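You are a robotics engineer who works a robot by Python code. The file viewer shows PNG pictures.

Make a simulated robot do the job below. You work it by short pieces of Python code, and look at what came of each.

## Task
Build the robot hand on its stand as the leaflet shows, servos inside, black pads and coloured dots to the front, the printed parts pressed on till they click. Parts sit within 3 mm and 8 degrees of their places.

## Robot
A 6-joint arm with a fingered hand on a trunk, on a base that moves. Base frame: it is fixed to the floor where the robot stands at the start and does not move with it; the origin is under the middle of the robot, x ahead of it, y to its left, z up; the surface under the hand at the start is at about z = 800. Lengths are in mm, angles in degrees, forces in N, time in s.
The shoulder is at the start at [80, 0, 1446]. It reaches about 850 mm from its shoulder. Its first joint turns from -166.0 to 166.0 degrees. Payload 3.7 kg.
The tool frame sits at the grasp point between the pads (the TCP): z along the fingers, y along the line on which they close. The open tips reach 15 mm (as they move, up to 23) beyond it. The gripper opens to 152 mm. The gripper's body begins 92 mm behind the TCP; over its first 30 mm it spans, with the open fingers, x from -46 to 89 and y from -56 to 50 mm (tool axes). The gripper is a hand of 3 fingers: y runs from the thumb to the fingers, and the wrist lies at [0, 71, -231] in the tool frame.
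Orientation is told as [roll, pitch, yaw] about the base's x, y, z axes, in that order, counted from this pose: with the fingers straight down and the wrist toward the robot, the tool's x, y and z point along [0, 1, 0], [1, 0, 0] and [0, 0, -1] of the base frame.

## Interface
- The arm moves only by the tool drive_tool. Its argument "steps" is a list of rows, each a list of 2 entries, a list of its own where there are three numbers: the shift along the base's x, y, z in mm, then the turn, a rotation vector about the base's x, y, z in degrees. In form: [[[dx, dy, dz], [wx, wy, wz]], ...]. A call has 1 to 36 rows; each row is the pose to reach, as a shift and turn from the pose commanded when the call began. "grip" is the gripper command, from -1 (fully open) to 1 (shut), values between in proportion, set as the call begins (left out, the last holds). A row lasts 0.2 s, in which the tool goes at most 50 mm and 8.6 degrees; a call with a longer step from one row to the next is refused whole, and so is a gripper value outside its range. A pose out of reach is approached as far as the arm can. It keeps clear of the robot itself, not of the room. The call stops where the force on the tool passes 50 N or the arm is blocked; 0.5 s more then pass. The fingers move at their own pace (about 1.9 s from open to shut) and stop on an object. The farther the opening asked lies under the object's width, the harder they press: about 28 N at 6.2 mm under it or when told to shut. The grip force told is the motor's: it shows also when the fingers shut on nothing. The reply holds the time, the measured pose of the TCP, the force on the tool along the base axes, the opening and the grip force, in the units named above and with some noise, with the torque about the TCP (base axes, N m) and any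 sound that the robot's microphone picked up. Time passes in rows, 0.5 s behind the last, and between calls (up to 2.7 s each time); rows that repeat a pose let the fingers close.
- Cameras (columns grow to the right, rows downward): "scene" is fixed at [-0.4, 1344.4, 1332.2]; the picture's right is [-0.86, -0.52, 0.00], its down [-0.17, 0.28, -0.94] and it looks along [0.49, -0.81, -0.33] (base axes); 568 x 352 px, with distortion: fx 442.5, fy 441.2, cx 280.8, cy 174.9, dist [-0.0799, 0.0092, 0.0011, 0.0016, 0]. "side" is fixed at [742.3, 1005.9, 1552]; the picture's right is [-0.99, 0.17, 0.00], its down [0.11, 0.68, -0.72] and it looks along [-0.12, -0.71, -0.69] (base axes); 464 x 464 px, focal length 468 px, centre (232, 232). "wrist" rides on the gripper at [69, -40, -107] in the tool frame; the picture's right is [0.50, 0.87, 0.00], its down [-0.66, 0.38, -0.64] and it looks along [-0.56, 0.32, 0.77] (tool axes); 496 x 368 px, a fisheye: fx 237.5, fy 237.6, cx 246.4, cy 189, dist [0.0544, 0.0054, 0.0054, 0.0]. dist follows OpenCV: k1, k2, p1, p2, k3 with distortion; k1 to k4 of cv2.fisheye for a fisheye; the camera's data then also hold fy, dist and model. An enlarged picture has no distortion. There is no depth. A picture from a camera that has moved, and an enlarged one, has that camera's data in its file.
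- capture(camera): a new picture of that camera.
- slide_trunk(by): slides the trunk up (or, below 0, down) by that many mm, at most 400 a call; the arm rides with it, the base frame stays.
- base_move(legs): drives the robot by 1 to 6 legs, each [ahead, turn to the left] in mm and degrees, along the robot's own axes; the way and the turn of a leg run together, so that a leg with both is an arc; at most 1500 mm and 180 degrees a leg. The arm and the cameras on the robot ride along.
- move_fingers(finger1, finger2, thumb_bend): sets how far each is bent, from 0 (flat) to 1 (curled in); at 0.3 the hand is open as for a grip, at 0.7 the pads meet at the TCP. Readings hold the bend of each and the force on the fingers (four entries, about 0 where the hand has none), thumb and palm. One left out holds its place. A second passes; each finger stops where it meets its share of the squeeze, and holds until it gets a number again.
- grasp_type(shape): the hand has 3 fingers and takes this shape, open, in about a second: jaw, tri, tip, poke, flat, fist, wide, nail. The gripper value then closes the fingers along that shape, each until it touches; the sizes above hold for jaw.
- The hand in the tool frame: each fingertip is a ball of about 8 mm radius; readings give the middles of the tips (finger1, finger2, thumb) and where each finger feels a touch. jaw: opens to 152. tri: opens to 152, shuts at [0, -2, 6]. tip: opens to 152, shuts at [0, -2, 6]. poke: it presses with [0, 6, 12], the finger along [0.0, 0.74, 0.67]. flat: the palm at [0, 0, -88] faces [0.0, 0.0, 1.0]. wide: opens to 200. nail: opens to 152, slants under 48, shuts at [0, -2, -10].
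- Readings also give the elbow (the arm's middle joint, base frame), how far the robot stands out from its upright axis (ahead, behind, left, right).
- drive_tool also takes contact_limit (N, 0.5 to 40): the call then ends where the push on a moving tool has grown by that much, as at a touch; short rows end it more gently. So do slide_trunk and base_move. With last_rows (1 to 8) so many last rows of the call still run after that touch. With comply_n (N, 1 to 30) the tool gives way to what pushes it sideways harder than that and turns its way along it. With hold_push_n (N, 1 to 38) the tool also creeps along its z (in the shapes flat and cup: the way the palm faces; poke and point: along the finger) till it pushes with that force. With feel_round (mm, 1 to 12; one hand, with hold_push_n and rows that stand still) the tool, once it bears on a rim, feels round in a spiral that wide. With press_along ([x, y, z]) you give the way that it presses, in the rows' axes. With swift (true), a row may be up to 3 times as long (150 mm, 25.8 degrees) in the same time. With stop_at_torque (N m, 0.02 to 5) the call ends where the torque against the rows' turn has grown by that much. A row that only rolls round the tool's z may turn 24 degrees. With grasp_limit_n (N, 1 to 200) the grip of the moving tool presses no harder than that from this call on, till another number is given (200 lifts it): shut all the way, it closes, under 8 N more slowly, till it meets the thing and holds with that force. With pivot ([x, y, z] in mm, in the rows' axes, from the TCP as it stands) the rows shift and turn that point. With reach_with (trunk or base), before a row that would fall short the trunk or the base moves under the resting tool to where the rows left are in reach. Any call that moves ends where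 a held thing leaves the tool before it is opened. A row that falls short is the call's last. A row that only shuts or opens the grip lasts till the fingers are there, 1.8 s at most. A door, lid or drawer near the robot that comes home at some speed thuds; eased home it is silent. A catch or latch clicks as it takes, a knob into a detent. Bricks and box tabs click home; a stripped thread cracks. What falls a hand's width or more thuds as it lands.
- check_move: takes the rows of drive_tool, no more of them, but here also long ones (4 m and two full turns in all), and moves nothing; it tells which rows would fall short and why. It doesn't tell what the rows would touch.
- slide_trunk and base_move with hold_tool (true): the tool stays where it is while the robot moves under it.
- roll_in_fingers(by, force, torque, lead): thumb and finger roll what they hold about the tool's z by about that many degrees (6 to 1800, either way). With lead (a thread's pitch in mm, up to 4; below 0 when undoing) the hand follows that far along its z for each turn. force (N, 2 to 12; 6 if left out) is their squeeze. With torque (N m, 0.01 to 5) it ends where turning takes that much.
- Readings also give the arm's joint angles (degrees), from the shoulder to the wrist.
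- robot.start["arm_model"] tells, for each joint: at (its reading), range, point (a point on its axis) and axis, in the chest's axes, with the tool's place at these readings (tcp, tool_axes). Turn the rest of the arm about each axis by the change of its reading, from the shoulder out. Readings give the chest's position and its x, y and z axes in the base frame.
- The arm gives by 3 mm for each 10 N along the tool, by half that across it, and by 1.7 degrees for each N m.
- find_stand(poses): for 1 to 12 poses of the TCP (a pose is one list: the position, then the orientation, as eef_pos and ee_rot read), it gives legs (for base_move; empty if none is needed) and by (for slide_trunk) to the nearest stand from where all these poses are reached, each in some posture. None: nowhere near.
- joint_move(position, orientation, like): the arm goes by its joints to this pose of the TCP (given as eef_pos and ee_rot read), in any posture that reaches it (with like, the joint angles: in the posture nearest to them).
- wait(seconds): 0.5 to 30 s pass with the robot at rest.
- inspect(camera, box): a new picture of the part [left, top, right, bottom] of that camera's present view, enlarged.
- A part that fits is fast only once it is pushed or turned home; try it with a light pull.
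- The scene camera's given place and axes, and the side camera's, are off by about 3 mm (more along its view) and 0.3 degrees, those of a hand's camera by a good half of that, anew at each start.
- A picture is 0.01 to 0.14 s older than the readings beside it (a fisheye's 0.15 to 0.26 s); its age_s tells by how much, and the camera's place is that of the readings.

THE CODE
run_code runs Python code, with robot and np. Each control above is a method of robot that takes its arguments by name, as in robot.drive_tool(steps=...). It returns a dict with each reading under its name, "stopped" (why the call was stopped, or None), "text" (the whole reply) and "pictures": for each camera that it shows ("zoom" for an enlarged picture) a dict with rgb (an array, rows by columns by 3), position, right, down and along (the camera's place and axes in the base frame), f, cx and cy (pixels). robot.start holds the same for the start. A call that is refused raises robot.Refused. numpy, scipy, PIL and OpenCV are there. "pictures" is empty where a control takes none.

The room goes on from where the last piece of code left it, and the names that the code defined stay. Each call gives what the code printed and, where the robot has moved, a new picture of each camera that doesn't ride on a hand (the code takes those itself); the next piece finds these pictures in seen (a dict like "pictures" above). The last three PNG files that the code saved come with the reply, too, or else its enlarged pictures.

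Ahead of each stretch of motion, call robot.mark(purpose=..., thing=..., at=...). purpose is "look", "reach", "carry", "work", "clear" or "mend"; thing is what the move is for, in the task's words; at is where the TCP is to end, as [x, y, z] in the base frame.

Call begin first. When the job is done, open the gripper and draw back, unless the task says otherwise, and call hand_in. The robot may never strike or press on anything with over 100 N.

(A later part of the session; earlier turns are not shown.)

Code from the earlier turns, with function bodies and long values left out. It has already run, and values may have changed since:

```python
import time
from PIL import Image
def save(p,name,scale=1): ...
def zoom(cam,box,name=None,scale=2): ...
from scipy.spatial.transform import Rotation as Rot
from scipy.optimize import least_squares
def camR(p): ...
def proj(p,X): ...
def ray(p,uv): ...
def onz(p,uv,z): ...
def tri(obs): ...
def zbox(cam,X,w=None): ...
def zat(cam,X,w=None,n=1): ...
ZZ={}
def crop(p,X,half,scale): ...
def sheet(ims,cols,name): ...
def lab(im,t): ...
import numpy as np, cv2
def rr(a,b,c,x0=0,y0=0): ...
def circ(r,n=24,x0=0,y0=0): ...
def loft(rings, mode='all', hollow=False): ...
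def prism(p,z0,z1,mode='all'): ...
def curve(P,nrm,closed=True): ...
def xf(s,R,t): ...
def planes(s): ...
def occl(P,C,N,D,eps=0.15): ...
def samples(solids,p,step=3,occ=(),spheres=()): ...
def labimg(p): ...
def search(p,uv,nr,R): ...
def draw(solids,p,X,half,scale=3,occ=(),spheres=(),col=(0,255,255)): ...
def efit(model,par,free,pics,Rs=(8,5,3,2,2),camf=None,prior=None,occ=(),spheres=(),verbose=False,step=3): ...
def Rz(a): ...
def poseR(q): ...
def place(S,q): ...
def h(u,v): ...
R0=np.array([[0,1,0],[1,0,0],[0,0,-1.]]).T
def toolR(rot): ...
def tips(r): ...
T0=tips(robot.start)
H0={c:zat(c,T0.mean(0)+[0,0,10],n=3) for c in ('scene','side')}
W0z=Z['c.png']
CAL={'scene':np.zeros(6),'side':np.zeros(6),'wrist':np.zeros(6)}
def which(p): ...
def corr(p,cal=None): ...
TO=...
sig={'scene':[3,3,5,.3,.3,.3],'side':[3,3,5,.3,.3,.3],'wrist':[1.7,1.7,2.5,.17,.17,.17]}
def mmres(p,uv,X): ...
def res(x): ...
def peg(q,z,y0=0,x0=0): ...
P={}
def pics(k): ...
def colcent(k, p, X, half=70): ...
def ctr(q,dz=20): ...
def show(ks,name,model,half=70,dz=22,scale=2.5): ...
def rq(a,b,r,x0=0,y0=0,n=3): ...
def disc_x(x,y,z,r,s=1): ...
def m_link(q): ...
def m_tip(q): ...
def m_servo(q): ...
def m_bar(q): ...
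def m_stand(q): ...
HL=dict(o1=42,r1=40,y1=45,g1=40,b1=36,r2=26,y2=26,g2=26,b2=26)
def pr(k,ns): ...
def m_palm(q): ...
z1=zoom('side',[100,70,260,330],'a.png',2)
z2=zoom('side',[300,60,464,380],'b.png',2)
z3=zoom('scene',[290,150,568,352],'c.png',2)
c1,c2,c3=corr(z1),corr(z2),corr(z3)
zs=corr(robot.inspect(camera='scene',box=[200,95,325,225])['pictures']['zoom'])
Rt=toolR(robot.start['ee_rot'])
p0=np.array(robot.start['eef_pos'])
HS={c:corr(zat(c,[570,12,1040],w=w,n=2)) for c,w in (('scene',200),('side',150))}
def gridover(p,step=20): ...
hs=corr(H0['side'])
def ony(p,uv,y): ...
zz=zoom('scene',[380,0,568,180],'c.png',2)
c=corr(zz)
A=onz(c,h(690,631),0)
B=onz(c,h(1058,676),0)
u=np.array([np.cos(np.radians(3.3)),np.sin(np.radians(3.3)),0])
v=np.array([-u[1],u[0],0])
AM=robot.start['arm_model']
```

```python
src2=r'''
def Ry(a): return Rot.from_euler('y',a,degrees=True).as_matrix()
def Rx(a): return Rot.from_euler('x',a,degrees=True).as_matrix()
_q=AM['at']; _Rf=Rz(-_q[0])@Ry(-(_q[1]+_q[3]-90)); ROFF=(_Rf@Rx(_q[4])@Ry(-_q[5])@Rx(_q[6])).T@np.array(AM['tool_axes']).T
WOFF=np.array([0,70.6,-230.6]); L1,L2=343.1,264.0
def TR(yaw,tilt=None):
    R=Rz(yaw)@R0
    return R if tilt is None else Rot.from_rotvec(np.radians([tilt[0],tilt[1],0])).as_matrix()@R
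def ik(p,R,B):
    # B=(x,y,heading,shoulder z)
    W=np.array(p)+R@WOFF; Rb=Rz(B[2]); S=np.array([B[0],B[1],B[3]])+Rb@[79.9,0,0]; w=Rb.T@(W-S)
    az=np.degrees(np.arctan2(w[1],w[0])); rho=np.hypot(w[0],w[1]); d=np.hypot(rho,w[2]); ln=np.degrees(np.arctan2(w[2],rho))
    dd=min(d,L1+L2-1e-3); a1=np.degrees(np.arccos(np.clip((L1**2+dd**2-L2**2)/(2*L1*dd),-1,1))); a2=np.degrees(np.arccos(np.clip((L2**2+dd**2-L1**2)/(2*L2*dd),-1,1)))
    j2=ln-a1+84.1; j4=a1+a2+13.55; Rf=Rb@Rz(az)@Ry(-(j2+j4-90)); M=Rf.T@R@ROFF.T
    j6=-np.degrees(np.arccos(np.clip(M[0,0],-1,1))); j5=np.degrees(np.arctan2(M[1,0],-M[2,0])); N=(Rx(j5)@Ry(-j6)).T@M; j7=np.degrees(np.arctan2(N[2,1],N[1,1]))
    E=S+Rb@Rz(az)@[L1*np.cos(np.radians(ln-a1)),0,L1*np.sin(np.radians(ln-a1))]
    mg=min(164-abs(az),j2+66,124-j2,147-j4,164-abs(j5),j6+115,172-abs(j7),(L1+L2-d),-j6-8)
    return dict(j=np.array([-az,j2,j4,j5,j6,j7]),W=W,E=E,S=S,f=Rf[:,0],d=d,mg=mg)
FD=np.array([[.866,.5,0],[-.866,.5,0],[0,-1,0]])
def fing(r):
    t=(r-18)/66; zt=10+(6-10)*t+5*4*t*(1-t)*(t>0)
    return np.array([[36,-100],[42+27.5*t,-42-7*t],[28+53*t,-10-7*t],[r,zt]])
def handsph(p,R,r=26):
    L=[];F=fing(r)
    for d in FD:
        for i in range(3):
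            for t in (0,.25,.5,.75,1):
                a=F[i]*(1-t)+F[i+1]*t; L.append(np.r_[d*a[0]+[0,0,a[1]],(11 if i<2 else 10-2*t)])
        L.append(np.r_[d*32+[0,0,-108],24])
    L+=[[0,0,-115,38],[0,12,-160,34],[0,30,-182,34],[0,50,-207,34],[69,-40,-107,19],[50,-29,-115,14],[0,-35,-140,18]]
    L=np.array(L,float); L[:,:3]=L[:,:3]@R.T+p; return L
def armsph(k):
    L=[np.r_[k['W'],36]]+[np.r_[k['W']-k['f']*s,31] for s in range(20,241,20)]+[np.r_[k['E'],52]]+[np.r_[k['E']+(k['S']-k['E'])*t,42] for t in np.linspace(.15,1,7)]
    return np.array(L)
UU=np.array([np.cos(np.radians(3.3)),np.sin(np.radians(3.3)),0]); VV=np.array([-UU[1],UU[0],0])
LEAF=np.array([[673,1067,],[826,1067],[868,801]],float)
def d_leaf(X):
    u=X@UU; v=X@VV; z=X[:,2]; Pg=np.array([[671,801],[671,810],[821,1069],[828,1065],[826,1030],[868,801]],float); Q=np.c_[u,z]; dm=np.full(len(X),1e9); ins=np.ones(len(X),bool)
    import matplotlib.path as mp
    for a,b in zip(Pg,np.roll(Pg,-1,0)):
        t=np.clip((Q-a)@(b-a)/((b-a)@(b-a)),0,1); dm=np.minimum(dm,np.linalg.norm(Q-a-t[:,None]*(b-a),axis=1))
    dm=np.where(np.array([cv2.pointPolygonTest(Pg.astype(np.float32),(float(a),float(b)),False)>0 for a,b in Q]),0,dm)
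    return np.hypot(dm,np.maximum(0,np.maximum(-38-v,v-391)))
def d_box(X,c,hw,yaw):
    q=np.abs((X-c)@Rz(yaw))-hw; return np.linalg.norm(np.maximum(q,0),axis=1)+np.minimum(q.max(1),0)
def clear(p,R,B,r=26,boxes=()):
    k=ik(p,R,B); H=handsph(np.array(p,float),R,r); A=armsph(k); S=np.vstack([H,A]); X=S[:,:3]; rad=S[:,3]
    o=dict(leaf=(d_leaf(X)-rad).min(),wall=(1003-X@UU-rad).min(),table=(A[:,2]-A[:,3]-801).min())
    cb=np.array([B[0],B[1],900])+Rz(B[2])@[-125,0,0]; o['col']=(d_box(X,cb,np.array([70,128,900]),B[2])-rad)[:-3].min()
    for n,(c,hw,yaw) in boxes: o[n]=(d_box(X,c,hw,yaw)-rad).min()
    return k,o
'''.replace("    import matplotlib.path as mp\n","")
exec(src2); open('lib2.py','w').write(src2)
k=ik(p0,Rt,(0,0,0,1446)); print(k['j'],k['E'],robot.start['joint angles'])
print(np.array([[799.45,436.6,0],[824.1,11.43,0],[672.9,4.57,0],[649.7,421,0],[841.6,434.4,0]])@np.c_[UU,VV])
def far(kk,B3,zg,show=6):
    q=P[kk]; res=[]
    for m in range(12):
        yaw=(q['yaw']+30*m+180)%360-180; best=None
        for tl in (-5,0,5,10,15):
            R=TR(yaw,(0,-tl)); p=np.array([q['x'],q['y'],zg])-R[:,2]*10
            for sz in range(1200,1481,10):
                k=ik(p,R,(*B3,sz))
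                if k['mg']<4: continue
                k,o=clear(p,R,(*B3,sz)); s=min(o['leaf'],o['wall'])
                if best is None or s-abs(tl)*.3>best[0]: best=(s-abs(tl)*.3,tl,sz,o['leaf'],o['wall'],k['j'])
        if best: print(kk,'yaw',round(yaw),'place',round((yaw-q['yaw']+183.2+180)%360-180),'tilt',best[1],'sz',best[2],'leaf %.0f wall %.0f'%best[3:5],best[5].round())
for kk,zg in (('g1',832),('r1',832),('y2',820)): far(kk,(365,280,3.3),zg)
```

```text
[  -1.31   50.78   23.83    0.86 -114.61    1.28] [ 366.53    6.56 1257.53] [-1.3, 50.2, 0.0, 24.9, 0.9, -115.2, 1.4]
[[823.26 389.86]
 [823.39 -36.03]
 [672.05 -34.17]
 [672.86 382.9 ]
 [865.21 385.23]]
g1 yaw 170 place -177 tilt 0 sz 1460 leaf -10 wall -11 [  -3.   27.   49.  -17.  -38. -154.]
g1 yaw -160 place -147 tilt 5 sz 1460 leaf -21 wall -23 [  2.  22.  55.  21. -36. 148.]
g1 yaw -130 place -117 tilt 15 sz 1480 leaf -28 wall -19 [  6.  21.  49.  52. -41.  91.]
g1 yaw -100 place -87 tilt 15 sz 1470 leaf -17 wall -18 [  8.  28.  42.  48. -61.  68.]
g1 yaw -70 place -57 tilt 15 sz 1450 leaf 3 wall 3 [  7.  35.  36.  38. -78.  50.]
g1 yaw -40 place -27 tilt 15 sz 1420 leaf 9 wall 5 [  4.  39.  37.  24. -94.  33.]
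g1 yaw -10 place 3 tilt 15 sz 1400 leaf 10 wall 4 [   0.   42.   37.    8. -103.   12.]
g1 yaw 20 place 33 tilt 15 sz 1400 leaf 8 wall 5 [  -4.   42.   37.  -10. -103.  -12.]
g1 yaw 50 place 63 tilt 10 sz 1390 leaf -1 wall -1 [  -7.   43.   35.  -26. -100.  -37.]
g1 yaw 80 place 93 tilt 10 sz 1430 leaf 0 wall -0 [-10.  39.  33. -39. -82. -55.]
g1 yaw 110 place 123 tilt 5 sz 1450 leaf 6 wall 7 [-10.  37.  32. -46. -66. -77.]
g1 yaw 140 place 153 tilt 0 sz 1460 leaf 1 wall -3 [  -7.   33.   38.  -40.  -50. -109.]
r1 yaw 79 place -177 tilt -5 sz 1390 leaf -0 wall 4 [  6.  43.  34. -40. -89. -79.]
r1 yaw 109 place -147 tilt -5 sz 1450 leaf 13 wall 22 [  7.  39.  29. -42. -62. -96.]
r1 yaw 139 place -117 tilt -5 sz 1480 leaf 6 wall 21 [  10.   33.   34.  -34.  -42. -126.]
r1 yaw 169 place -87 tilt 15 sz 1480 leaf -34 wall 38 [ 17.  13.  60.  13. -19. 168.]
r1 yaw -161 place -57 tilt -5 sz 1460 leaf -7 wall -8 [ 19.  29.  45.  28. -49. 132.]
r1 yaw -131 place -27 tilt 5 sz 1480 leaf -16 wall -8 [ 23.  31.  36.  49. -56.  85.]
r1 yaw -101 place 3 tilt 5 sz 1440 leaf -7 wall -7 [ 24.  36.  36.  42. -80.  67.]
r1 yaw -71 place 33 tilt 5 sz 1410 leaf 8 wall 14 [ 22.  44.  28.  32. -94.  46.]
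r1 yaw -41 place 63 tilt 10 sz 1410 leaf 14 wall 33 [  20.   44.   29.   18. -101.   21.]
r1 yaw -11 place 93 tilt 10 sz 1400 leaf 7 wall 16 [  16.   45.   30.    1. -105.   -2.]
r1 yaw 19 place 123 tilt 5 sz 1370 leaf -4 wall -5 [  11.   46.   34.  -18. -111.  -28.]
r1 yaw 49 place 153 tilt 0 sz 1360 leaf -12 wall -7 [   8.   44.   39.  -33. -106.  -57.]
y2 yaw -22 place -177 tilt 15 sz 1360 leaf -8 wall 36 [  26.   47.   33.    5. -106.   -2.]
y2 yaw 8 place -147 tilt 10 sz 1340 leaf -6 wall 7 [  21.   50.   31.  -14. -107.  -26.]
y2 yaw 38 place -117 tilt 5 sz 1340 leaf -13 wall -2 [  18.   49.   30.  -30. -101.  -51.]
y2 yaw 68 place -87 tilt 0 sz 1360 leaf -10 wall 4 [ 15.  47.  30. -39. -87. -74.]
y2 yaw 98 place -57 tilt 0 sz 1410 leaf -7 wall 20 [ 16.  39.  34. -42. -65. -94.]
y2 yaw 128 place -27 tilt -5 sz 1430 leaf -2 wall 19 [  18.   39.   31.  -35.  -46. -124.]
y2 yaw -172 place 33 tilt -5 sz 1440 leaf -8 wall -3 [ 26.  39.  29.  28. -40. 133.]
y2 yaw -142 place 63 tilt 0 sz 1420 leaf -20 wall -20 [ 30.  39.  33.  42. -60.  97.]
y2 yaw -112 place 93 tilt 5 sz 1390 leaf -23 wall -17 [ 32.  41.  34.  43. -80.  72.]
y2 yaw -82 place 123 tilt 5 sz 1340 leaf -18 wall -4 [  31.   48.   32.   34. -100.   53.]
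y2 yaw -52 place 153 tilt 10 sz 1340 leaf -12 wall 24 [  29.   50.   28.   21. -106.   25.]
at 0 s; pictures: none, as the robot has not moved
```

```python
from scipy.optimize import minimize
def Buv(u,v,hd=3.3): X=UU*u+VV*v; return (X[0],X[1],hd)
def farpose(kk,m,x,B3,zg):
    q=P[kk]; yaw=(q['yaw']+30*m+180)%360-180; R=TR(yaw,x[:2]); p=np.array([q['x'],q['y'],zg])-R[:,2]*10
    d=1; k=ik(p,R,(*B3,1400)); rho=np.hypot(*(k['W']-k['S'])[:2]); sz=min(1478,k['W'][2]+np.sqrt(max(0,600**2-rho**2)))
    return p,R,(*B3,sz),yaw
def far2(kk,B3,zg,pen=0.6,thr=5):
    out=[]
    for m in range(12):
        def f(x):
            p,R,B,_=farpose(kk,m,x,B3,zg); k,o=clear(p,R,B); return -(min(o['leaf'],o['wall'],25)-pen*np.hypot(*x)+3*min(0,k['mg']-5))
        o=min((minimize(f,x0,method='Nelder-Mead',options=dict(initial_simplex=np.array([x0,x0+[5,0],x0+[0,-5]]),xatol=.3,fatol=.3,maxfev=70)) for x0 in (np.array([0,-3.]),)),key=lambda o:o.fun)
        p,R,B,yaw=farpose(kk,m,o.x,B3,zg); k,c=clear(p,R,B)
        if min(c['leaf'],c['wall'])>thr: print(kk,'m',m,'yaw',round(yaw),'place',round((30*m+183.2+180)%360-180),'tilt',o.x.round(),'sz',round(B[3]),'leaf %.0f wall %.0f'%(c['leaf'],c['wall']),k['j'].round())
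for v_ in (120,260):
    print('v',v_)
    for kk,zg in (('g1',833),('r1',833),('y2',821)): far2(kk,Buv(395,v_),zg)
```

```text
v 120
g1 m 4 yaw -70 place -57 tilt [ -1. -17.] sz 1478 leaf 7 wall 7 [-12.  33.  32.  40. -61.  60.]
g1 m 5 yaw -40 place -27 tilt [  2. -18.] sz 1452 leaf 18 wall 9 [-12.  38.  31.  30. -78.  41.]
g1 m 6 yaw -10 place 3 tilt [  3. -18.] sz 1429 leaf 22 wall 18 [-15.  41.  31.  15. -91.  23.]
g1 m 7 yaw 20 place 33 tilt [  2. -15.] sz 1397 leaf 7 wall 7 [ -19.   45.   31.   -2. -101.    3.]
g1 m 10 yaw 110 place 123 tilt [ 5. -6.] sz 1436 leaf 8 wall 8 [-24.  39.  31. -40. -74. -68.]
r1 m 1 yaw 109 place -147 tilt [4. 5.] sz 1468 leaf 19 wall 22 [ -9.  36.  31. -38. -70. -85.]
r1 m 2 yaw 139 place -117 tilt [-1.  9.] sz 1478 leaf 12 wall 12 [  -9.   32.   36.  -37.  -56. -112.]
r1 m 7 yaw -71 place 33 tilt [-2. -6.] sz 1478 leaf 17 wall 16 [  5.  34.  31.  36. -79.  55.]
r1 m 8 yaw -41 place 63 tilt [ 1. -7.] sz 1448 leaf 21 wall 21 [  4.  38.  31.  25. -95.  35.]
r1 m 9 yaw -11 place 93 tilt [ 0. -8.] sz 1436 leaf 9 wall 9 [  -0.   40.   31.    9. -102.   13.]
y2 m 0 yaw -22 place -177 tilt [ -4. -10.] sz 1425 leaf 14 wall 14 [  9.  40.  31.   8. -99.  16.]
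y2 m 4 yaw 98 place -57 tilt [4. 4.] sz 1444 leaf 11 wall 14 [  1.  37.  31. -38. -72. -84.]
y2 m 5 yaw 128 place -27 tilt [6. 7.] sz 1469 leaf 12 wall 15 [   4.   35.   31.  -32.  -52. -112.]
y2 m 11 yaw -52 place 153 tilt [-9. -8.] sz 1443 leaf 14 wall 22 [ 10.  38.  31.  20. -89.  41.]
v 260
g1 m 4 yaw -70 place -57 tilt [  1. -17.] sz 1478 leaf 6 wall 6 [  8.  33.  32.  40. -73.  44.]
g1 m 5 yaw -40 place -27 tilt [  2. -18.] sz 1462 leaf 19 wall 9 [  6.  37.  31.  25. -85.  27.]
g1 m 6 yaw -10 place 3 tilt [  3. -18.] sz 1450 leaf 23 wall 18 [  2.  39.  31.   9. -92.   7.]
g1 m 7 yaw 20 place 33 tilt [  2. -15.] sz 1436 leaf 7 wall 7 [ -3.  40.  31.  -9. -95. -12.]
g1 m 10 yaw 110 place 123 tilt [ 2. -6.] sz 1478 leaf 10 wall 9 [ -9.  34.  31. -46. -61. -74.]
r1 m 1 yaw 109 place -147 tilt [5. 6.] sz 1465 leaf 20 wall 21 [  10.   36.   31.  -37.  -60. -101.]
r1 m 2 yaw 139 place -117 tilt [5. 8.] sz 1478 leaf 14 wall 14 [  13.   33.   36.  -23.  -45. -137.]
r1 m 3 yaw 169 place -87 tilt [11.  9.] sz 1478 leaf 6 wall 6 [ 20.  32.  36.  16. -40. 167.]
r1 m 7 yaw -71 place 33 tilt [-7. -7.] sz 1452 leaf 17 wall 17 [ 20.  38.  31.  27. -87.  47.]
r1 m 8 yaw -41 place 63 tilt [-7. -7.] sz 1427 leaf 21 wall 21 [ 16.  41.  31.  13. -99.  27.]
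r1 m 9 yaw -11 place 93 tilt [ 0. -8.] sz 1408 leaf 9 wall 9 [  16.   43.   31.    0. -107.   -3.]
y2 m 0 yaw -22 place -177 tilt [ -9. -12.] sz 1387 leaf 5 wall 20 [  22.   45.   31.   -1. -102.    5.]
y2 m 4 yaw 98 place -57 tilt [4. 1.] sz 1425 leaf 5 wall 18 [ 18.  40.  31. -38. -62. -97.]
y2 m 5 yaw 128 place -27 tilt [4. 9.] sz 1421 leaf 7 wall 10 [  20.   40.   31.  -27.  -51. -133.]
y2 m 11 yaw -52 place 153 tilt [-13. -11.] sz 1409 leaf 6 wall 24 [ 24.  42.  31.  12. -93.  30.]
at 0 s; pictures: none, as the robot has not moved
```

```python
MOD={k:(m_stand if k=='stand' else m_palm if k=='palm' else m_bar if k=='bar' else m_servo if k[0]=='s' else m_tip if k[1]=='3' else m_link) for k in P}
for k in P:
    q=P[k]
    if MOD[k] is m_tip: q.update(a=17.8,a2=17.6,c2=4.5,d1=8.2,d2=3.1,a3=14.4,a4=6.4,pt=1.6,pw=12.3,p0=3.6,p1=7.0,h=32 if k=='o3' else 28)
    if MOD[k] is m_servo: q.update(a=23,b=11.9,h=26,kr=2.7,kh=2.8)
    if MOD[k] is m_link: q.update(h=dict(HL,b1=35)[k],a=17.8,b=17.8)
P['bar'].update(a=33.8,b=110,h=24,pitch=27,ph=8); P['palm'].update(a=34,b=110.2,h=64,th=41,ty_=77,tl=89,ta=24,ka=24,kb=13,pitch=27)
P['stand'].update(a=100,b=150,t=11.5,h=39.5,r=32,kx=0,kh=14.3)
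OBS=[]   # (instance,picture,local points,measured px,normals,weights)
def observe(k,p,q,nmax=90,R=2,occ=(),spheres=(),mod=None):
    c=corr(p); c['_lab']=labimg(p); S=(mod or MOD[k])(q); A,B,T,uv,nr=samples(S,c,3,occ,spheres)
    if len(A)<10: return None
    m,w=search(c,uv,nr,R*p.get('rs',1)); V=np.vstack([s['V'] for s in S]); X=V[A]*(1-T[:,None])+V[B]*T[:,None]
    XL=(X-[q['x'],q['y'],q['z']])@poseR(q); i=np.where(w>0.3)[0]
    if len(i)>nmax: i=i[np.linspace(0,len(i)-1,nmax).astype(int)]
    return dict(k=k,p=p,X=XL[i],m=m[i],n=nr[i],w=w[i])
def refit(ks):
    for k in ks: P[k]=efit(MOD[k],P[k],['x','y','yaw']+([] if k in('r1','y2') else ['z']),pics(k),Rs=(3,2))
def fixedobs():
    o=[]
    for k in P:
        for c in (('side',) if k in('r1','y2') else ('side','scene')): o.append(observe(k,ZZ[k,c],P[k],200 if k in('stand','palm','bar') else 80))
    return o
refit(P); OBS=fixedobs()+[observe('stand',W0z,P['stand'],150,3)]
def BA(OBS,inst,flat,extra=None,verbose=True):
    # inst: name->pose dict; flat: names standing on the table
    names=[k for k in inst if any(o['k']==k for o in OBS)]; x0=[CAL['scene'],CAL['side'],CAL['wrist'],[TZ,2.0,1.6]]; idx={}; n=21
    for k in names:
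        q=inst[k]; v=[q['x'],q['y'],q['yaw']]+([] if k in flat else [q['z'],q.get('tx',0),q.get('ty',0)]); idx[k]=slice(n,n+len(v)); n+=len(v); x0.append(v)
    wp={}
    for o in OBS:
        if which(o['p'])=='wrist':
            key=tuple(o['p']['position'])
            if key not in wp: wp[key]=slice(n,n+6); n+=6; x0.append(np.zeros(6))
    x0=np.concatenate(x0)
    def ores(o,x):
        cal={k:x[6*i:6*i+6] for i,k in enumerate(('scene','side','wrist'))}; p=o['p']
        if which(p)=='wrist': cal['wrist']=cal['wrist']+x[wp[tuple(p['position'])]]
        c=corr(p,cal); v=x[idx[o['k']]]; q=dict(x=v[0],y=v[1],yaw=v[2],z=x[18]) if len(v)==3 else dict(zip(('x','y','yaw','z','tx','ty'),v))
        X=o['X']@poseR(q).T+[q['x'],q['y'],q['z']]; d=np.linalg.norm(X.mean(0)-c['position'])/c['f']
        r=((proj(c,X)-o['m'])*o['n']).sum(1)*d/0.2; r=np.sign(r)*np.sqrt(np.log1p(r*r))
        return r*np.sqrt(o['w']*12/len(r))
    def pri(x):
        cal={k:x[6*i:6*i+6] for i,k in enumerate(('scene','side','wrist'))}; r=[cal[k]/sig[k] for k in cal]+[[(x[20]-2)/2]]
        for o,t in zip(TO,T0):
            d=(t-T0.mean(0)); d/=np.linalg.norm(d)
            for p,uv in o: r.append(mmres(corr(p,cal),uv,t+d*x[19]+[0,0,x[20]])/0.7)
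        for s in wp.values(): r.append(x[s]/WSIG)
        if extra: r.append(extra(x,idx))
        return np.concatenate(r)
    deps=[list(range(6*('scene','side','wrist').index(which(o['p'])),6*('scene','side','wrist').index(which(o['p']))+6))+[18]+list(range(n)[idx[o['k']]])+(list(range(n)[wp[tuple(o['p']['position'])]]) if which(o['p'])=='wrist' else []) for o in OBS]
    def fun(x): return np.concatenate([ores(o,x) for o in OBS]+[pri(x)])
    def jac(x):
        Js=[]
        for o,dp in list(zip(OBS,deps))+[(None,range(n))]:
            f=(lambda y:ores(o,y)) if o else pri; r0=f(x); J=np.zeros((len(r0),n))
            for j in dp: y=x.copy(); y[j]+=1e-4; J[:,j]=(f(y)-r0)/1e-4
            Js.append(J)
        return np.vstack(Js)
    s=least_squares(fun,x0,jac=jac,method='lm',max_nfev=25); x=s.x
    for i,k in enumerate(('scene','side','wrist')): CAL[k]=x[6*i:6*i+6]
    for k in names:
        v=x[idx[k]]; inst[k].update(dict(x=v[0],y=v[1],yaw=v[2],z=x[18]) if len(v)==3 else dict(zip(('x','y','yaw','z','tx','ty'),v)))
    globals()['TZ']=x[18]; sd=np.sqrt(np.diag(np.linalg.pinv(s.jac.T@s.jac)))
    if verbose: print(CAL,'TZ',x[18:21],'cost',round(s.cost,1),'\nsd',sd[:24]); print('wrist pose residuals',[x[s_].round(2) for s_ in wp.values()][-6:])
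    return s
TZ=801.; WSIG=np.array([.3,.3,.3,.06,.06,.06])
for it in range(2):
    BA(OBS,P,set(P)); OBS=fixedobs()+[observe('stand',W0z,P['stand'],150,3)]
for k in P: pr(k,['x','y','z','yaw'])
```

```text
{'scene': array([-5.73, -0.12,  2.04,  0.27, -0.19,  0.11]), 'side': array([-4.74, -0.7 , -5.18,  0.13,  0.17, -0.09]), 'wrist': array([-0.05,  0.87,  2.5 , -0.07, -0.02, -0.06])} TZ [800.42   2.16   1.65] cost 133.9 
sd [2.02 1.29 1.41 0.03 0.08 0.03 1.61 1.37 1.37 0.05 0.07 0.07 0.75 1.01 1.27 0.15 0.14 0.14 1.29 0.37 1.28 0.48 0.82 0.93]
wrist pose residuals [array([-0.  ,  0.03,  0.04, -0.01, -0.  , -0.01])]
{'scene': array([-5.75, -0.18,  2.21,  0.27, -0.19,  0.11]), 'side': array([-4.84, -0.78, -5.05,  0.12,  0.18, -0.09]), 'wrist': array([-0.15,  0.88,  2.47, -0.05,  0.  , -0.06])} TZ [800.43   2.15   1.6 ] cost 128.2 
sd [2.01 1.28 1.41 0.03 0.08 0.03 1.6  1.37 1.37 0.05 0.07 0.07 0.75 1.01 1.27 0.14 0.14 0.14 1.28 0.37 1.28 0.48 0.81 0.92]
wrist pose residuals [array([-0.  ,  0.03,  0.04, -0.01,  0.  , -0.01])]
o1 x=379.2 y=277.7 z=800.4 yaw=-61.9 [  0.27   0.9  279.  ]
r1 x=916.2 y=189.9 z=800.4 yaw=78.8 [  0.2    0.91 203.  ]
y1 x=422.9 y=636.0 z=800.4 yaw=-3.8 [  0.24   0.92 428.  ]
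g1 x=942.9 y=320.6 z=800.4 yaw=170.4 [  0.24   0.92 344.  ]
b1 x=806.0 y=550.7 z=800.4 yaw=-99.0 [  0.28   0.84 288.  ]
r2 x=481.2 y=429.9 z=800.4 yaw=154.6 [  0.26   0.94 325.  ]
y2 x=927.7 y=110.8 z=800.4 yaw=-23.3 [  0.26   0.99 136.  ]
g2 x=600.0 y=337.0 z=800.4 yaw=-2.5 [  0.29   0.94 266.  ]
b2 x=782.2 y=603.3 z=800.4 yaw=-82.2 [  0.31   0.81 263.  ]
o3 x=414.8 y=567.5 z=800.4 yaw=69.2 [  0.22   0.82 237.  ]
r3 x=850.8 y=482.1 z=800.4 yaw=172.0 [  0.26   0.88 185.  ]
y3 x=518.0 y=381.7 z=800.4 yaw=0.3 [  0.26   0.91 188.  ]
g3 x=538.7 y=452.0 z=800.4 yaw=-143.5 [  0.19   0.96 204.  ]
b3 x=900.7 y=550.6 z=800.4 yaw=-60.9 [  0.19   0.94 217.  ]
s1 x=451.4 y=236.2 z=800.4 yaw=51.8 [  0.23   0.97 175.  ]
s2 x=580.0 y=662.6 z=800.4 yaw=114.2 [  0.35   0.77 221.  ]
s3 x=748.1 y=490.6 z=800.4 yaw=38.7 [  0.32   0.77 194.  ]
s4 x=732.9 y=540.3 z=800.4 yaw=10.1 [  0.3    0.82 203.  ]
bar x=406.5 y=371.8 z=800.4 yaw=-9.5 [  0.23   0.96 679.  ]
palm x=620.1 y=525.6 z=800.4 yaw=-163.9 [   0.18    0.91 1200.  ]
stand x=548.8 y=176.2 z=800.4 yaw=183.0 [   0.59    0.6  1315.  ]
at 0 s; pictures: none, as the robot has not moved
```

```python
def wrap(a): return (a+180)%360-180
ROW=dict(r=-40.5,y=-13.5,g=13.5,b=40.5)
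def goal(k,slot=None):
    s=P['stand']; z0=s['z']+s['h']; yl=0
    if k=='palm': z=z0
    elif k=='bar': z=z0+64
    elif k[0]=='s': z=z0+50; yl=(slot-1.5)*27
    elif k[0]=='o': yl=-77; z=z0+41+(42 if k[1]=='3' else 0)
    else: yl=ROW[k[0]]; z=z0+88+(P[k[0]+'1']['h'] if k[1]>'1' else 0)+(26 if k[1]>'2' else 0)
    X=np.array([s['x'],s['y'],z])+Rz(s['yaw'])@[0,yl,0]; return dict(x=X[0],y=X[1],z=X[2],yaw=s['yaw'])
def gh(k): return 52 if k=='palm' else 15 if k=='bar' else 21 if k[0]=='s' else P[k]['h']-12 if k[1]=='3' else P[k]['h']-8
def szrange(q,k,yaw,B3,lift=0):
    ok=[]
    for sz in range(1100,1481,20):
        p=np.array([q['x'],q['y'],q['z']+gh(k)+10]); good=True
        for dz in (0,lift):
            kk=ik(p+[0,0,dz],TR(yaw),(*B3,sz))
            if kk['mg']<5 or kk['d']>598: good=False;break
            _,o=clear(p+[0,0,dz],TR(yaw),(*B3,sz))
            if min(o['leaf'],o['wall'],o['col'])<10 or o['table']<60: good=False;break
        if good: ok.append(sz)
    return (ok[0],ok[-1]) if ok else None
def table(ks,B3):
    for k,opts in ks:
        g=goal(k,1.5); out=[]
        for o in opts:
            a=szrange(g,k,183+o,B3,30)
            if not a: continue
            for flip in ((0,180) if k[0]=='s' else (0,)):
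                yw=wrap(P[k]['yaw']+o+flip); b=szrange(P[k],k,yw,B3,30)
                if b: out.append(f"pick {yw:.0f}{b}->place {wrap(183+o):.0f}{a}")
        print(k,' | '.join(out))
FM=[-90,30,150]; FP=[90,-150,-30]; ALL=FM+FP; LONG=[0,60,120,180,240,300]
for u_,v_ in ((180,200),(230,200)):
    print('stand',u_,v_); table([('palm',LONG),('s1',ALL),('s2',ALL),('s3',ALL),('s4',ALL),('bar',LONG),('o1',FP)],Buv(u_,v_))
```

```text
stand 180 200
palm pick -164(1180, 1480)->place -177(1460, 1480) | pick -104(1180, 1480)->place -117(1400, 1480) | pick 136(1320, 1440)->place 123(1340, 1480)
s1 pick 82(1480, 1480)->place -147(1340, 1480) | pick -98(1380, 1480)->place -147(1340, 1480)
s2 pick -156(1120, 1380)->place 93(1460, 1480) | pick 144(1200, 1260)->place -147(1340, 1480) | pick -36(1200, 1260)->place -147(1340, 1480) | pick -96(1120, 1380)->place 153(1320, 1480)
s3 
s4 pick -80(1100, 1260)->place 93(1460, 1480)
bar pick -70(1340, 1480)->place 123(1380, 1480)
o1 
stand 230 200
palm pick -164(1200, 1480)->place -177(1380, 1420) | pick -104(1200, 1480)->place -117(1420, 1480) | pick 136(1360, 1480)->place 123(1360, 1480)
s1 pick 82(1480, 1480)->place -147(1360, 1480)
s2 pick -156(1160, 1420)->place 93(1460, 1480) | pick 144(1260, 1320)->place -147(1360, 1480) | pick -36(1240, 1340)->place -147(1360, 1480) | pick -96(1160, 1420)->place 153(1380, 1440)
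s3 
s4 pick -80(1140, 1360)->place 93(1460, 1480)
bar 
o1
at 0 s; pictures: none, as the robot has not moved
```

```python
US=np.r_[np.arange(0,381,20),395.]; SZ=np.r_[np.arange(1120,1461,20),1474.]
def ikv(p,R,Bxy,hd,sz):
    W=np.array(p)+R@WOFF; Rb=Rz(hd); S=np.c_[Bxy,sz]+Rb@[79.9,0,0]; w=(W-S)@Rb
    az=np.arctan2(w[:,1],w[:,0]); rho=np.hypot(w[:,0],w[:,1]); d=np.hypot(rho,w[:,2]); ln=np.arctan2(w[:,2],rho); dd=np.minimum(d,L1+L2-1e-3)
    a1=np.arccos(np.clip((L1**2+dd**2-L2**2)/(2*L1*dd),-1,1)); a2=np.arccos(np.clip((L2**2+dd**2-L1**2)/(2*L2*dd),-1,1))
    j2=np.degrees(ln-a1)+84.1; j4=np.degrees(a1+a2)+13.55
    Rf=Rot.from_euler('ZY',np.c_[hd+np.degrees(az),-(j2+j4-90)],degrees=True).as_matrix(); M=np.transpose(Rf,(0,2,1))@(R@ROFF.T)
    j6=-np.degrees(np.arccos(np.clip(M[:,0,0],-1,1))); j5=np.degrees(np.arctan2(M[:,1,0],-M[:,2,0]))
    N=np.transpose(Rot.from_euler('XY',np.c_[j5,-j6],degrees=True).as_matrix(),(0,2,1))@M; j7=np.degrees(np.arctan2(N[:,2,1],N[:,1,1]))
    A=np.radians(hd)+az; E=S+L1*np.c_[np.cos(ln-a1)*np.cos(A),np.cos(ln-a1)*np.sin(A),np.sin(ln-a1)]
    mg=np.min([164-abs(np.degrees(az)),j2+66,124-j2,147-j4,164-abs(j5),j6+115,172-abs(j7),(L1+L2-d)-5,-j6-12],0)
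    return mg,E,Rf[:,:,0],W,j7
def d_leaf(X):
    u=X@UU; v=X@VV; Pg=np.array([[671,801],[671,810],[821,1069],[828,1065],[826,1030],[868,801]],float); Q=np.c_[u,X[:,2]]; dm=np.full(len(X),1e9); ins=np.zeros(len(X),bool)
    for a,b in zip(Pg,np.roll(Pg,-1,0)):
        t=np.clip((Q-a)@(b-a)/((b-a)@(b-a)),0,1); dm=np.minimum(dm,np.linalg.norm(Q-a-t[:,None]*(b-a),axis=1))
        if a[1]!=b[1]: ins^=((a[1]>Q[:,1])!=(b[1]>Q[:,1]))&(Q[:,0]<(b[0]-a[0])*(Q[:,1]-a[1])/(b[1]-a[1])+a[0])
    return np.hypot(np.where(ins,0,dm),np.maximum(0,np.maximum(-38-v,v-391)))
def asmbox(top): s=P['stand']; return (np.array([s['x'],s['y'],(800+top)/2])+VV*17,np.array([18,73,(top-800)/2]),3.2)
def fmap(q,k,yaw,v_,top,pick):
    G=np.array([(u,s) for u in US for s in SZ]); Bxy=(G[:,:1]*UU+v_*VV)[:,:2]; R=TR(yaw); ok=np.ones(len(G),bool); p=np.array([q['x'],q['y'],q['z']+gh(k)+10])
    H=handsph(p,R,24)
    if min((d_leaf(H[:,:3])-H[:,3]).min(),(1003-H[:,:3]@UU-H[:,3]).min())<10: return ~ok,G[:,0]*0
    if pick and (d_box(H[:,:3],*asmbox(top))-H[:,3]).min()<8: return ~ok,G[:,0]*0
    for dz in (35,0):
        mg,E,f,W,j7=ikv(p+[0,0,dz],R,Bxy,3.3,G[:,1]); ok&=mg>4
        for X,r in [(W-f*s,33) for s in (0,60,120,180,240)]+[(E,54)]:
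            ok&=(d_leaf(X)>r+20)&(X[:,2]>801+r+70)&(d_box(X,*asmbox(top))>r+25)&(X@UU-G[:,0]+55>r+15)
    return ok,j7
def options(k,opts,v_,top,slot=None):
    g=goal(k,slot); out=[]
    for o in opts:
        a,ja=fmap(g,k,183+o,v_,top,False)
        if not a.any(): continue
        for flip in ((0,180) if k[0]=='s' else (0,)):
            yw=wrap(P[k]['yaw']+o+flip); b,jb=fmap(P[k],k,yw,v_,top,True)
            if b.any(): out.append(dict(o=o,flip=flip,py=yw,gy=wrap(183+o),pm=b,gm=a))
    return out
G=np.array([(u,s) for u in US for s in SZ]); dU=np.abs(G[:,None,0]-G[None,:,0]); dS=np.abs(G[:,None,1]-G[None,:,1])
CM=(dU>0)*(4+dU/70)+(dS>0)*(1.5+dS/120)
def ycost(a,b): return abs(a-b)/60+(2 if a*b<0 else 0)
def dp(seq,v_,start=None,verbose=True):
    st=start or [(np.abs(G[:,1]-1446)/120+(G[:,1]!=1440)*1.0,0,[[] for _ in G])]
    for k,opts,top,slot in seq:
        key=(k,tuple(opts),v_,top,slot)
        if key not in CACHE: CACHE[key]=options(k,opts,v_,top,slot)
        new=[]
        for op in CACHE[key]:
            Cs=np.array([c+ycost(y,op['py']) for c,y,_ in st]); bi=Cs.argmin(0); c0=Cs.min(0)
            T=c0[:,None]+CM; i1=T.argmin(0); c1=np.where(op['pm'],T.min(0),1e6)+ycost(op['py'],op['gy'])
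            T=c1[:,None]+CM; i2=T.argmin(0); c2=np.where(op['gm'],T.min(0),1e6)
            new.append((c2,op['gy'],[st[bi[i1[i2[j]]]][2][i1[i2[j]]]+[(k,slot,op['o'],op['flip'],round(op['py']),tuple(G[i2[j]].astype(int).tolist()),round(op['gy']),tuple(G[j].astype(int).tolist()))] for j in range(len(G))]))
        if not new: 
            if verbose: print('no option',k)
            return 1e6,None
        st=new
    b=min(st,key=lambda s:s[0].min()); j=b[0].argmin(); return b[0][j],b[2][j]
CACHE={}
import itertools
t0=time.time()
for v_ in (140,200,250):
    best=(1e9,None)
    for perm in itertools.permutations(['s1','s2','s3','s4']):
        if perm.index('s1') not in (0,3): continue
        for dirn in (0,1):
            # dirn 0: fill from slot 0 (red,+y side) on, free side -y
            sl=[0,1,2,3] if dirn==0 else [3,2,1,0]
            seq=[('palm',LONG,850,None)]+[(s,ALL if i==0 else (FM if dirn==0 else FP),920,sl[i]) for i,s in enumerate(perm)]+[('bar',LONG,920,None),('o1',FP,936,None)]
            c,path=dp(seq,v_,verbose=False)
            if c<best[0]: best=(c,path)
    print(v_,best[0],time.time()-t0); [print('  ',x) for x in best[1] or []]
```

```text
140 1000000.0 5.178794860839844
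200 1000000.0 9.950501203536987
250 1000000.0 13.873817443847656
at 0 s; pictures: none, as the robot has not moved
```

```python
for key,val in CACHE.items():
    if key[2]==200: print(key[0],key[1],key[4],[(o['o'],o['flip'],round(o['py']),round(o['gy']),int(o['pm'].sum()),int(o['gm'].sum())) for o in val])
for yw in range(-180,180,30):
    m,_=fmap(P['s3'],'s3',38.7+yw,200,920,True); print(wrap(38.7+yw),m.sum(),G[m].min(0) if m.any() else '',end=' | ')
```

```text
palm (0, 60, 120, 180, 240, 300) None [(0, 0, -164, -177, 275, 20), (60, 0, -104, -117, 265, 94), (300, 0, 136, 123, 109, 119)]
s1 (-90, 30, 150, 90, -150, -30) 0 [(-90, 180, 142, 93, 98, 27), (30, 0, 82, -147, 26, 116), (90, 0, 142, -87, 98, 19)]
s2 (-90, 30, 150) 1 [(-90, 180, -156, 93, 225, 40), (30, 0, 144, -147, 43, 122), (30, 180, -36, -147, 97, 122)]
s3 (-90, 30, 150) 2 []
s1 (-90, 30, 150, 90, -150, -30) 3 [(-90, 180, 142, 93, 98, 73), (30, 0, 82, -147, 26, 141), (90, 0, 142, -87, 98, 9)]
s2 (90, -150, -30) 2 [(90, 0, -156, -87, 225, 12), (-30, 180, -96, 153, 201, 121)]
s3 (90, -150, -30) 1 []
s4 (-90, 30, 150) 2 [(-90, 0, -80, 93, 135, 56), (-90, 180, 100, 93, 1, 56), (30, 180, -140, -147, 5, 127)]
s3 (-90, 30, 150) 3 []
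s4 (90, -150, -30) 1 [(90, 0, 100, -87, 1, 15), (90, 180, -80, -87, 135, 15), (-30, 0, -20, 153, 9, 120)]
s3 (90, -150, -30) 0 []
s3 (-90, 30, 150) 1 []
s3 (90, -150, -30) 2 []
s4 (-90, 30, 150) 1 [(-90, 0, -80, 93, 135, 40), (-90, 180, 100, 93, 1, 40), (30, 180, -140, -147, 5, 122)]
s2 (-90, 30, 150) 2 [(-90, 180, -156, 93, 225, 56), (30, 0, 144, -147, 43, 127), (30, 180, -36, -147, 97, 127)]
s4 (90, -150, -30) 2 [(90, 0, 100, -87, 1, 12), (90, 180, -80, -87, 135, 12), (-30, 0, -20, 153, 9, 121)]
s2 (90, -150, -30) 1 [(90, 0, -156, -87, 225, 15), (-30, 180, -96, 153, 201, 120)]
s2 (-90, 30, 150, 90, -150, -30) 0 [(-90, 180, -156, 93, 225, 27), (30, 0, 144, -147, 43, 116), (30, 180, -36, -147, 97, 116), (90, 0, -156, -87, 225, 19), (-30, 180, -96, 153, 201, 116)]
s2 (-90, 30, 150, 90, -150, -30) 3 [(-90, 180, -156, 93, 225, 73), (30, 0, 144, -147, 43, 141), (30, 180, -36, -147, 97, 141), (90, 0, -156, -87, 225, 9), (-30, 180, -96, 153, 201, 102)]
s3 (-90, 30, 150, 90, -150, -30) 0 []
s3 (-90, 30, 150, 90, -150, -30) 3 []
s4 (-90, 30, 150, 90, -150, -30) 0 [(-90, 0, -80, 93, 135, 27), (-90, 180, 100, 93, 1, 27), (30, 180, -140, -147, 5, 116), (90, 0, 100, -87, 1, 19), (90, 180, -80, -87, 135, 19), (-30, 0, -20, 153, 9, 116)]
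s4 (-90, 30, 150, 90, -150, -30) 3 [(-90, 0, -80, 93, 135, 73), (-90, 180, 100, 93, 1, 73), (30, 180, -140, -147, 5, 141), (90, 0, 100, -87, 1, 9), (90, 180, -80, -87, 135, 9), (-30, 0, -20, 153, 9, 102)]
-141.3 0  | -111.3 0  | -81.3 0  | -51.30000000000001 0  | -21.30000000000001 0  | 8.699999999999989 0  | 38.69999999999999 0  | 68.69999999999999 0  | 98.69999999999999 0  | 128.7 0  | 158.7 0  | -171.3 0  |
at 0 s; pictures: none, as the robot has not moved
```

```python
def handsph(p,R,r=26):
    L=[];F=fing(r)
    for d in FD:
        for i in range(3):
            for t in (0,.25,.5,.75,1):
                a=F[i]*(1-t)+F[i+1]*t; L.append(np.r_[d*a[0]+[0,0,a[1]],(11 if i<2 else 10-2*t)])
    for a in np.arange(12)*np.pi/6: L.append([27*np.cos(a),28*np.sin(a),-112,22])
    L+=[[0,0,-125,36],[0,12,-160,34],[0,30,-182,34],[0,50,-207,34],[69,-40,-107,19],[50,-29,-115,14],[0,-35,-140,18]]
    L=np.array(L,float); L[:,:3]=L[:,:3]@R.T+p; return L
def gpose(q,k,o,tl=(0,0)):
    # tool pose for part pose q; o: tool yaw relative to part; tl: lean (rotvec, deg) in the part's frame
    Rp=poseR(q); R=Rp@TR(o,tl); p=np.array([q['x'],q['y'],q['z']])+Rp@[0,0,gh(k)]-R[:,2]*10; return p,R
def fmap(q,k,o,tl,v_,top,pick,cl=12):
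    Bxy=(G[:,:1]*UU+v_*VV)[:,:2]; ok=np.ones(len(G),bool); p,R=gpose(q,k,o,tl)
    H=handsph(p,R,24)
    if min((d_leaf(H[:,:3])-H[:,3]).min(),(1003-H[:,:3]@UU-H[:,3]).min())<cl: return ~ok
    if pick and (d_box(H[:,:3],*asmbox(top))-H[:,3]).min()<8: return ~ok
    for dz in (30,0):
        mg,E,f,W,j7=ikv(p+[0,0,dz],R,Bxy,3.3,G[:,1]); ok&=mg>4
        if not ok.any(): return ok
        for X,r in [(W-f*s,33) for s in (0,40,80,120,180,240)]+[(E,54)]:
            ok&=(d_leaf(X)>r+cl+6)&(X[:,2]>801+r+70)&(d_box(X,*asmbox(top))>r+25)&(X@UU-G[:,0]+55>r+15)&(1003-X@UU>r+cl)
    return ok
def options(k,opts,v_,top,slot=None):
    g=goal(k,slot); out=[]; tls=[(0,0)]
    if k in TILTOK: tls+=[(a*np.cos(t),a*np.sin(t)) for a in TILTOK[k] for t in np.arange(8)*np.pi/4]
    for o in opts:
        for tl in tls:
            for flip in ((0,180) if k[0]=='s' else (0,)):
                q=dict(P[k],yaw=P[k]['yaw']+flip); b=fmap(q,k,o,tl,v_,top,True)
                if not b.any(): continue
                a=fmap(g,k,o,tl,v_,top,False)
                if a.any(): out.append(dict(o=o,flip=flip,tl=tuple(np.round(tl).astype(int).tolist()),py=wrap(q['yaw']+o),gy=wrap(183+o),pm=b,gm=a,c=np.hypot(*tl)*0.45))
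    return out
def dp(seq,v_,start=None,verbose=True,full=False):
    st=start or [(np.abs(G[:,1]-1446)/120+(G[:,1]!=1440)*1.0,0,[[] for _ in G])]
    for k,opts,top,slot in seq:
        key=(k,tuple(opts),v_,top,slot)
        if key not in CACHE: CACHE[key]=options(k,opts,v_,top,slot)
        new=[]
        for op in CACHE[key]:
            Cs=np.array([c+ycost(y,op['py']) for c,y,_ in st]); bi=Cs.argmin(0); c0=Cs.min(0)
            T=c0[:,None]+CM; i1=T.argmin(0); c1=np.where(op['pm'],T.min(0),1e6)+ycost(op['py'],op['gy'])+op['c']
            T=c1[:,None]+CM; i2=T.argmin(0); c2=np.where(op['gm'],T.min(0),1e6)
            new.append((c2,op['gy'],[(st[bi[i1[i2[j]]]][2][i1[i2[j]]]+[(k,slot,op['o'],op['flip'],op['tl'],round(op['py']),GT[i2[j]],round(op['gy']),GT[j])]) if c2[j]<1e6 else [] for j in range(len(G))]))
        if not new: 
            if verbose: print('no option',k)
            return 1e6,None
        st=new
    if full: return st
    b=min(st,key=lambda s:s[0].min()); j=b[0].argmin(); return b[0][j],b[2][j]
GT=[tuple(g.astype(int).tolist()) for g in G]
TILTOK=dict(s3=(8,),s4=(8,)); CACHE={}; t0=time.time()
for v_ in (160,240):
    best=(1e9,None)
    for perm in itertools.permutations(['s1','s2','s3','s4']):
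        if perm.index('s1') not in (0,3): continue
        for dirn in (0,1):
            sl=[0,1,2,3] if dirn==0 else [3,2,1,0]
            seq=[('palm',LONG,850,None)]+[(s,ALL if i==0 else (FM if dirn==0 else FP),920,sl[i]) for i,s in enumerate(perm)]+[('bar',LONG,920,None),('o1',FP,936,None)]
            c,path=dp(seq,v_,verbose=False)
            if c<best[0]: best=(c,path)
    print(v_,best[0],time.time()-t0); [print('  ',x) for x in best[1] or []]
```

```text
160 50.71943923308686 25.003835439682007
   ('palm', None, 60, 0, (0, 0), -104, (200, 1440), -117, (200, 1440))
   ('s3', 3, 30, 180, (8, 0), -111, (200, 1340), -147, (200, 1340))
   ('s4', 2, 90, 180, (6, 6), -80, (200, 1300), -87, (200, 1474))
   ('s2', 1, 90, 0, (0, 0), -156, (200, 1340), -87, (0, 1460))
   ('s1', 0, 90, 180, (0, 0), -38, (0, 1460), -87, (0, 1460))
   ('bar', None, 240, 0, (0, 0), -130, (0, 1460), 63, (0, 1460))
   ('o1', None, -30, 0, (0, 0), -92, (0, 1460), 153, (0, 1460))
240 41.457534471182086 47.70668864250183
   ('palm', None, 60, 0, (0, 0), -104, (220, 1440), -117, (220, 1440))
   ('s3', 0, 30, 180, (8, 0), -111, (220, 1440), -147, (220, 1440))
   ('s4', 1, 30, 180, (0, 0), -140, (220, 1440), -147, (220, 1440))
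   ('s2', 2, -90, 180, (0, 0), -156, (220, 1440), 93, (120, 1440))
   ('s1', 3, -90, 180, (0, 0), 142, (120, 1440), 93, (120, 1440))
   ('bar', None, 300, 0, (0, 0), -70, (120, 1440), 123, (120, 1440))
   ('o1', None, -30, 0, (0, 0), -92, (120, 1440), 153, (120, 1440))
at 0 s; pictures: none, as the robot has not moved
```

```python
def options(k,opts,v_,top,slot=None):
    g=goal(k,slot); out=[]; tls=[(0,0)]
    if k in TILTOK: tls+=[(a*np.cos(t),a*np.sin(t)) for a in TILTOK[k] for t in np.arange(8)*np.pi/4]
    for o in opts:
        if k in FAR:
            B3=Buv(395,v_); m=(o//30)%12; zg=P[k]['z']+gh(k)
            def f(x):
                p,R,B,_=farpose(k,m,x,B3,zg); kk,c=clear(p,R,B); return -(min(c['leaf'],c['wall'],25)-0.5*np.hypot(*x)+3*min(0,kk['mg']-5))
            x0=np.array([0,-3.]); s=minimize(f,x0,method='Nelder-Mead',options=dict(initial_simplex=np.array([x0,x0+[5,0],x0+[0,-5]]),xatol=.3,fatol=.3,maxfev=70))
            p,R,B,yaw=farpose(k,m,s.x,B3,zg); kk,c=clear(p,R,B); cl=min(c['leaf'],c['wall'])
            if cl<5 or kk['mg']<3: continue
            tl=(Rz(-P[k]['yaw'])@[*s.x,0])[:2]; b=(G[:,0]==395)&(np.abs(G[:,1]-B[3])<=10); a=fmap(g,k,o,tl,v_,top,False)
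            print(v_,k,o,'tilt',s.x.round(),'cl',round(c['leaf']),round(c['wall']),'sz',round(B[3]),'place ok',a.sum(),G[a].max(0) if a.any() else '')
            if a.any(): out.append(dict(o=o,flip=0,tl=tuple(np.round(tl).astype(int).tolist()),py=yaw,gy=wrap(183+o),pm=b,gm=a,c=np.hypot(*tl)*0.3+max(0,20-cl)*0.8))
            continue
        for tl in tls:
            for flip in ((0,180) if k[0]=='s' else (0,)):
                q=dict(P[k],yaw=P[k]['yaw']+flip); b=fmap(q,k,o,tl,v_,top,True)
                if not b.any(): continue
                a=fmap(g,k,o,tl,v_,top,False)
                if a.any(): out.append(dict(o=o,flip=flip,tl=tuple(np.round(tl).astype(int).tolist()),py=wrap(q['yaw']+o),gy=wrap(183+o),pm=b,gm=a,c=np.hypot(*tl)*0.45))
    return out
FAR=('g1','r1','y2'); TILTOK.update(r3=(8,),b3=(8,),b1=(8,),b2=(8,)); A12=list(range(-180,180,30))
for v_ in (180,240):
    st0=[(np.where((G[:,0]==120)&(G[:,1]==1440),0,1e6),153,[[] for _ in G])]
    s5s=[[('g1',A12),('b1',FM),('y1',FP),('r1',FP)],[('g1',A12),('y1',FP),('b1',FM),('r1',FP)],[('r1',A12),('y1',FM),('g1',FM),('b1',FM)],[('y1',A12),('g1',FM),('b1',FM),('r1',FP)]]
    s6s=[[('y2',A12),('g2',FM),('r2',FP),('b2',FM)],[('y2',A12),('g2',FM),('b2',FM),('r2',FP)]]
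    s7s=[[('o3',FP),('y3',A12),('g3',FM),('r3',FP),('b3',FM)],[('y3',A12),('o3',FP),('g3',FM),('b3',FM),('r3',FP)]]
    R_=[]
    for a in s5s:
        c,path=dp([(k,o,985,None) for k,o in a]+[(k,o,1010,None) for k,o in s6s[0]]+[(k,o,1030,None) for k,o in s7s[0]],v_,st0)
        print(v_,round(c,1)); [print('  ',x) for x in path or []]
```

```text
180 g1 -180 tilt [  4. -19.] cl 22 17 sz 1448 place ok 0 
180 g1 -150 tilt [  2. -16.] cl 8 8 sz 1422 place ok 0 
180 g1 -60 tilt [ 3. -7.] cl 8 8 sz 1460 place ok 79 [ 220. 1474.]
180 g1 120 tilt [ -1. -17.] cl 5 5 sz 1478 place ok 0 
180 g1 150 tilt [  3. -23.] cl 10 10 sz 1478 place ok 0 
180 r1 -150 tilt [-4. -7.] cl 16 16 sz 1474 place ok 0 
no option r1
180 1000000.0
no option r1
180 1000000.0
180 r1 -150 tilt [-4. -7.] cl 16 16 sz 1474 place ok 0 
180 r1 -120 tilt [-1. -7.] cl 21 20 sz 1440 place ok 0 
180 r1 -90 tilt [ 0. -8.] cl 9 9 sz 1431 place ok 6 [  40. 1474.]
180 r1 30 tilt [3. 5.] cl 19 20 sz 1473 place ok 86 [ 240. 1474.]
180 r1 60 tilt [2. 9.] cl 10 10 sz 1478 place ok 60 [ 260. 1474.]
180 g1 150 tilt [  3. -23.] cl 10 10 sz 1478 place ok 0 
no option g1
180 1000000.0
no option g1
180 1000000.0
240 g1 -180 tilt [  3. -18.] cl 24 17 sz 1448 place ok 0 
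240 g1 -150 tilt [  2. -16.] cl 8 8 sz 1434 place ok 0 
240 g1 -60 tilt [ 3. -7.] cl 8 8 sz 1477 place ok 95 [ 240. 1474.]
240 g1 120 tilt [  1. -17.] cl 5 5 sz 1478 place ok 0 
240 g1 150 tilt [  3. -23.] cl 10 10 sz 1478 place ok 0 
240 r1 90 tilt [15.  9.] cl 5 5 sz 1478 place ok 2 [  20. 1474.]
240 r1 -150 tilt [-7. -7.] cl 16 17 sz 1463 place ok 0 
240 y2 -30 tilt [-14. -10.] cl 6 23 sz 1416 place ok 43 [ 180. 1474.]
no option b3
240 1000000.0
no option b3
240 1000000.0
240 r1 -150 tilt [-7. -7.] cl 16 17 sz 1463 place ok 0 
240 r1 -120 tilt [-6. -7.] cl 21 21 sz 1431 place ok 0 
240 r1 -90 tilt [ 0. -8.] cl 9 9 sz 1416 place ok 12 [  80. 1474.]
240 r1 30 tilt [3. 5.] cl 19 19 sz 1469 place ok 85 [ 260. 1474.]
240 r1 60 tilt [4. 8.] cl 12 12 sz 1478 place ok 42 [ 260. 1474.]
240 r1 90 tilt [15.  9.] cl 5 5 sz 1478 place ok 2 [  20. 1474.]
240 g1 150 tilt [  3. -23.] cl 10 10 sz 1478 place ok 0 
no option g1
240 1000000.0
no option g1
240 1000000.0
at 0 s; pictures: none, as the robot has not moved
```

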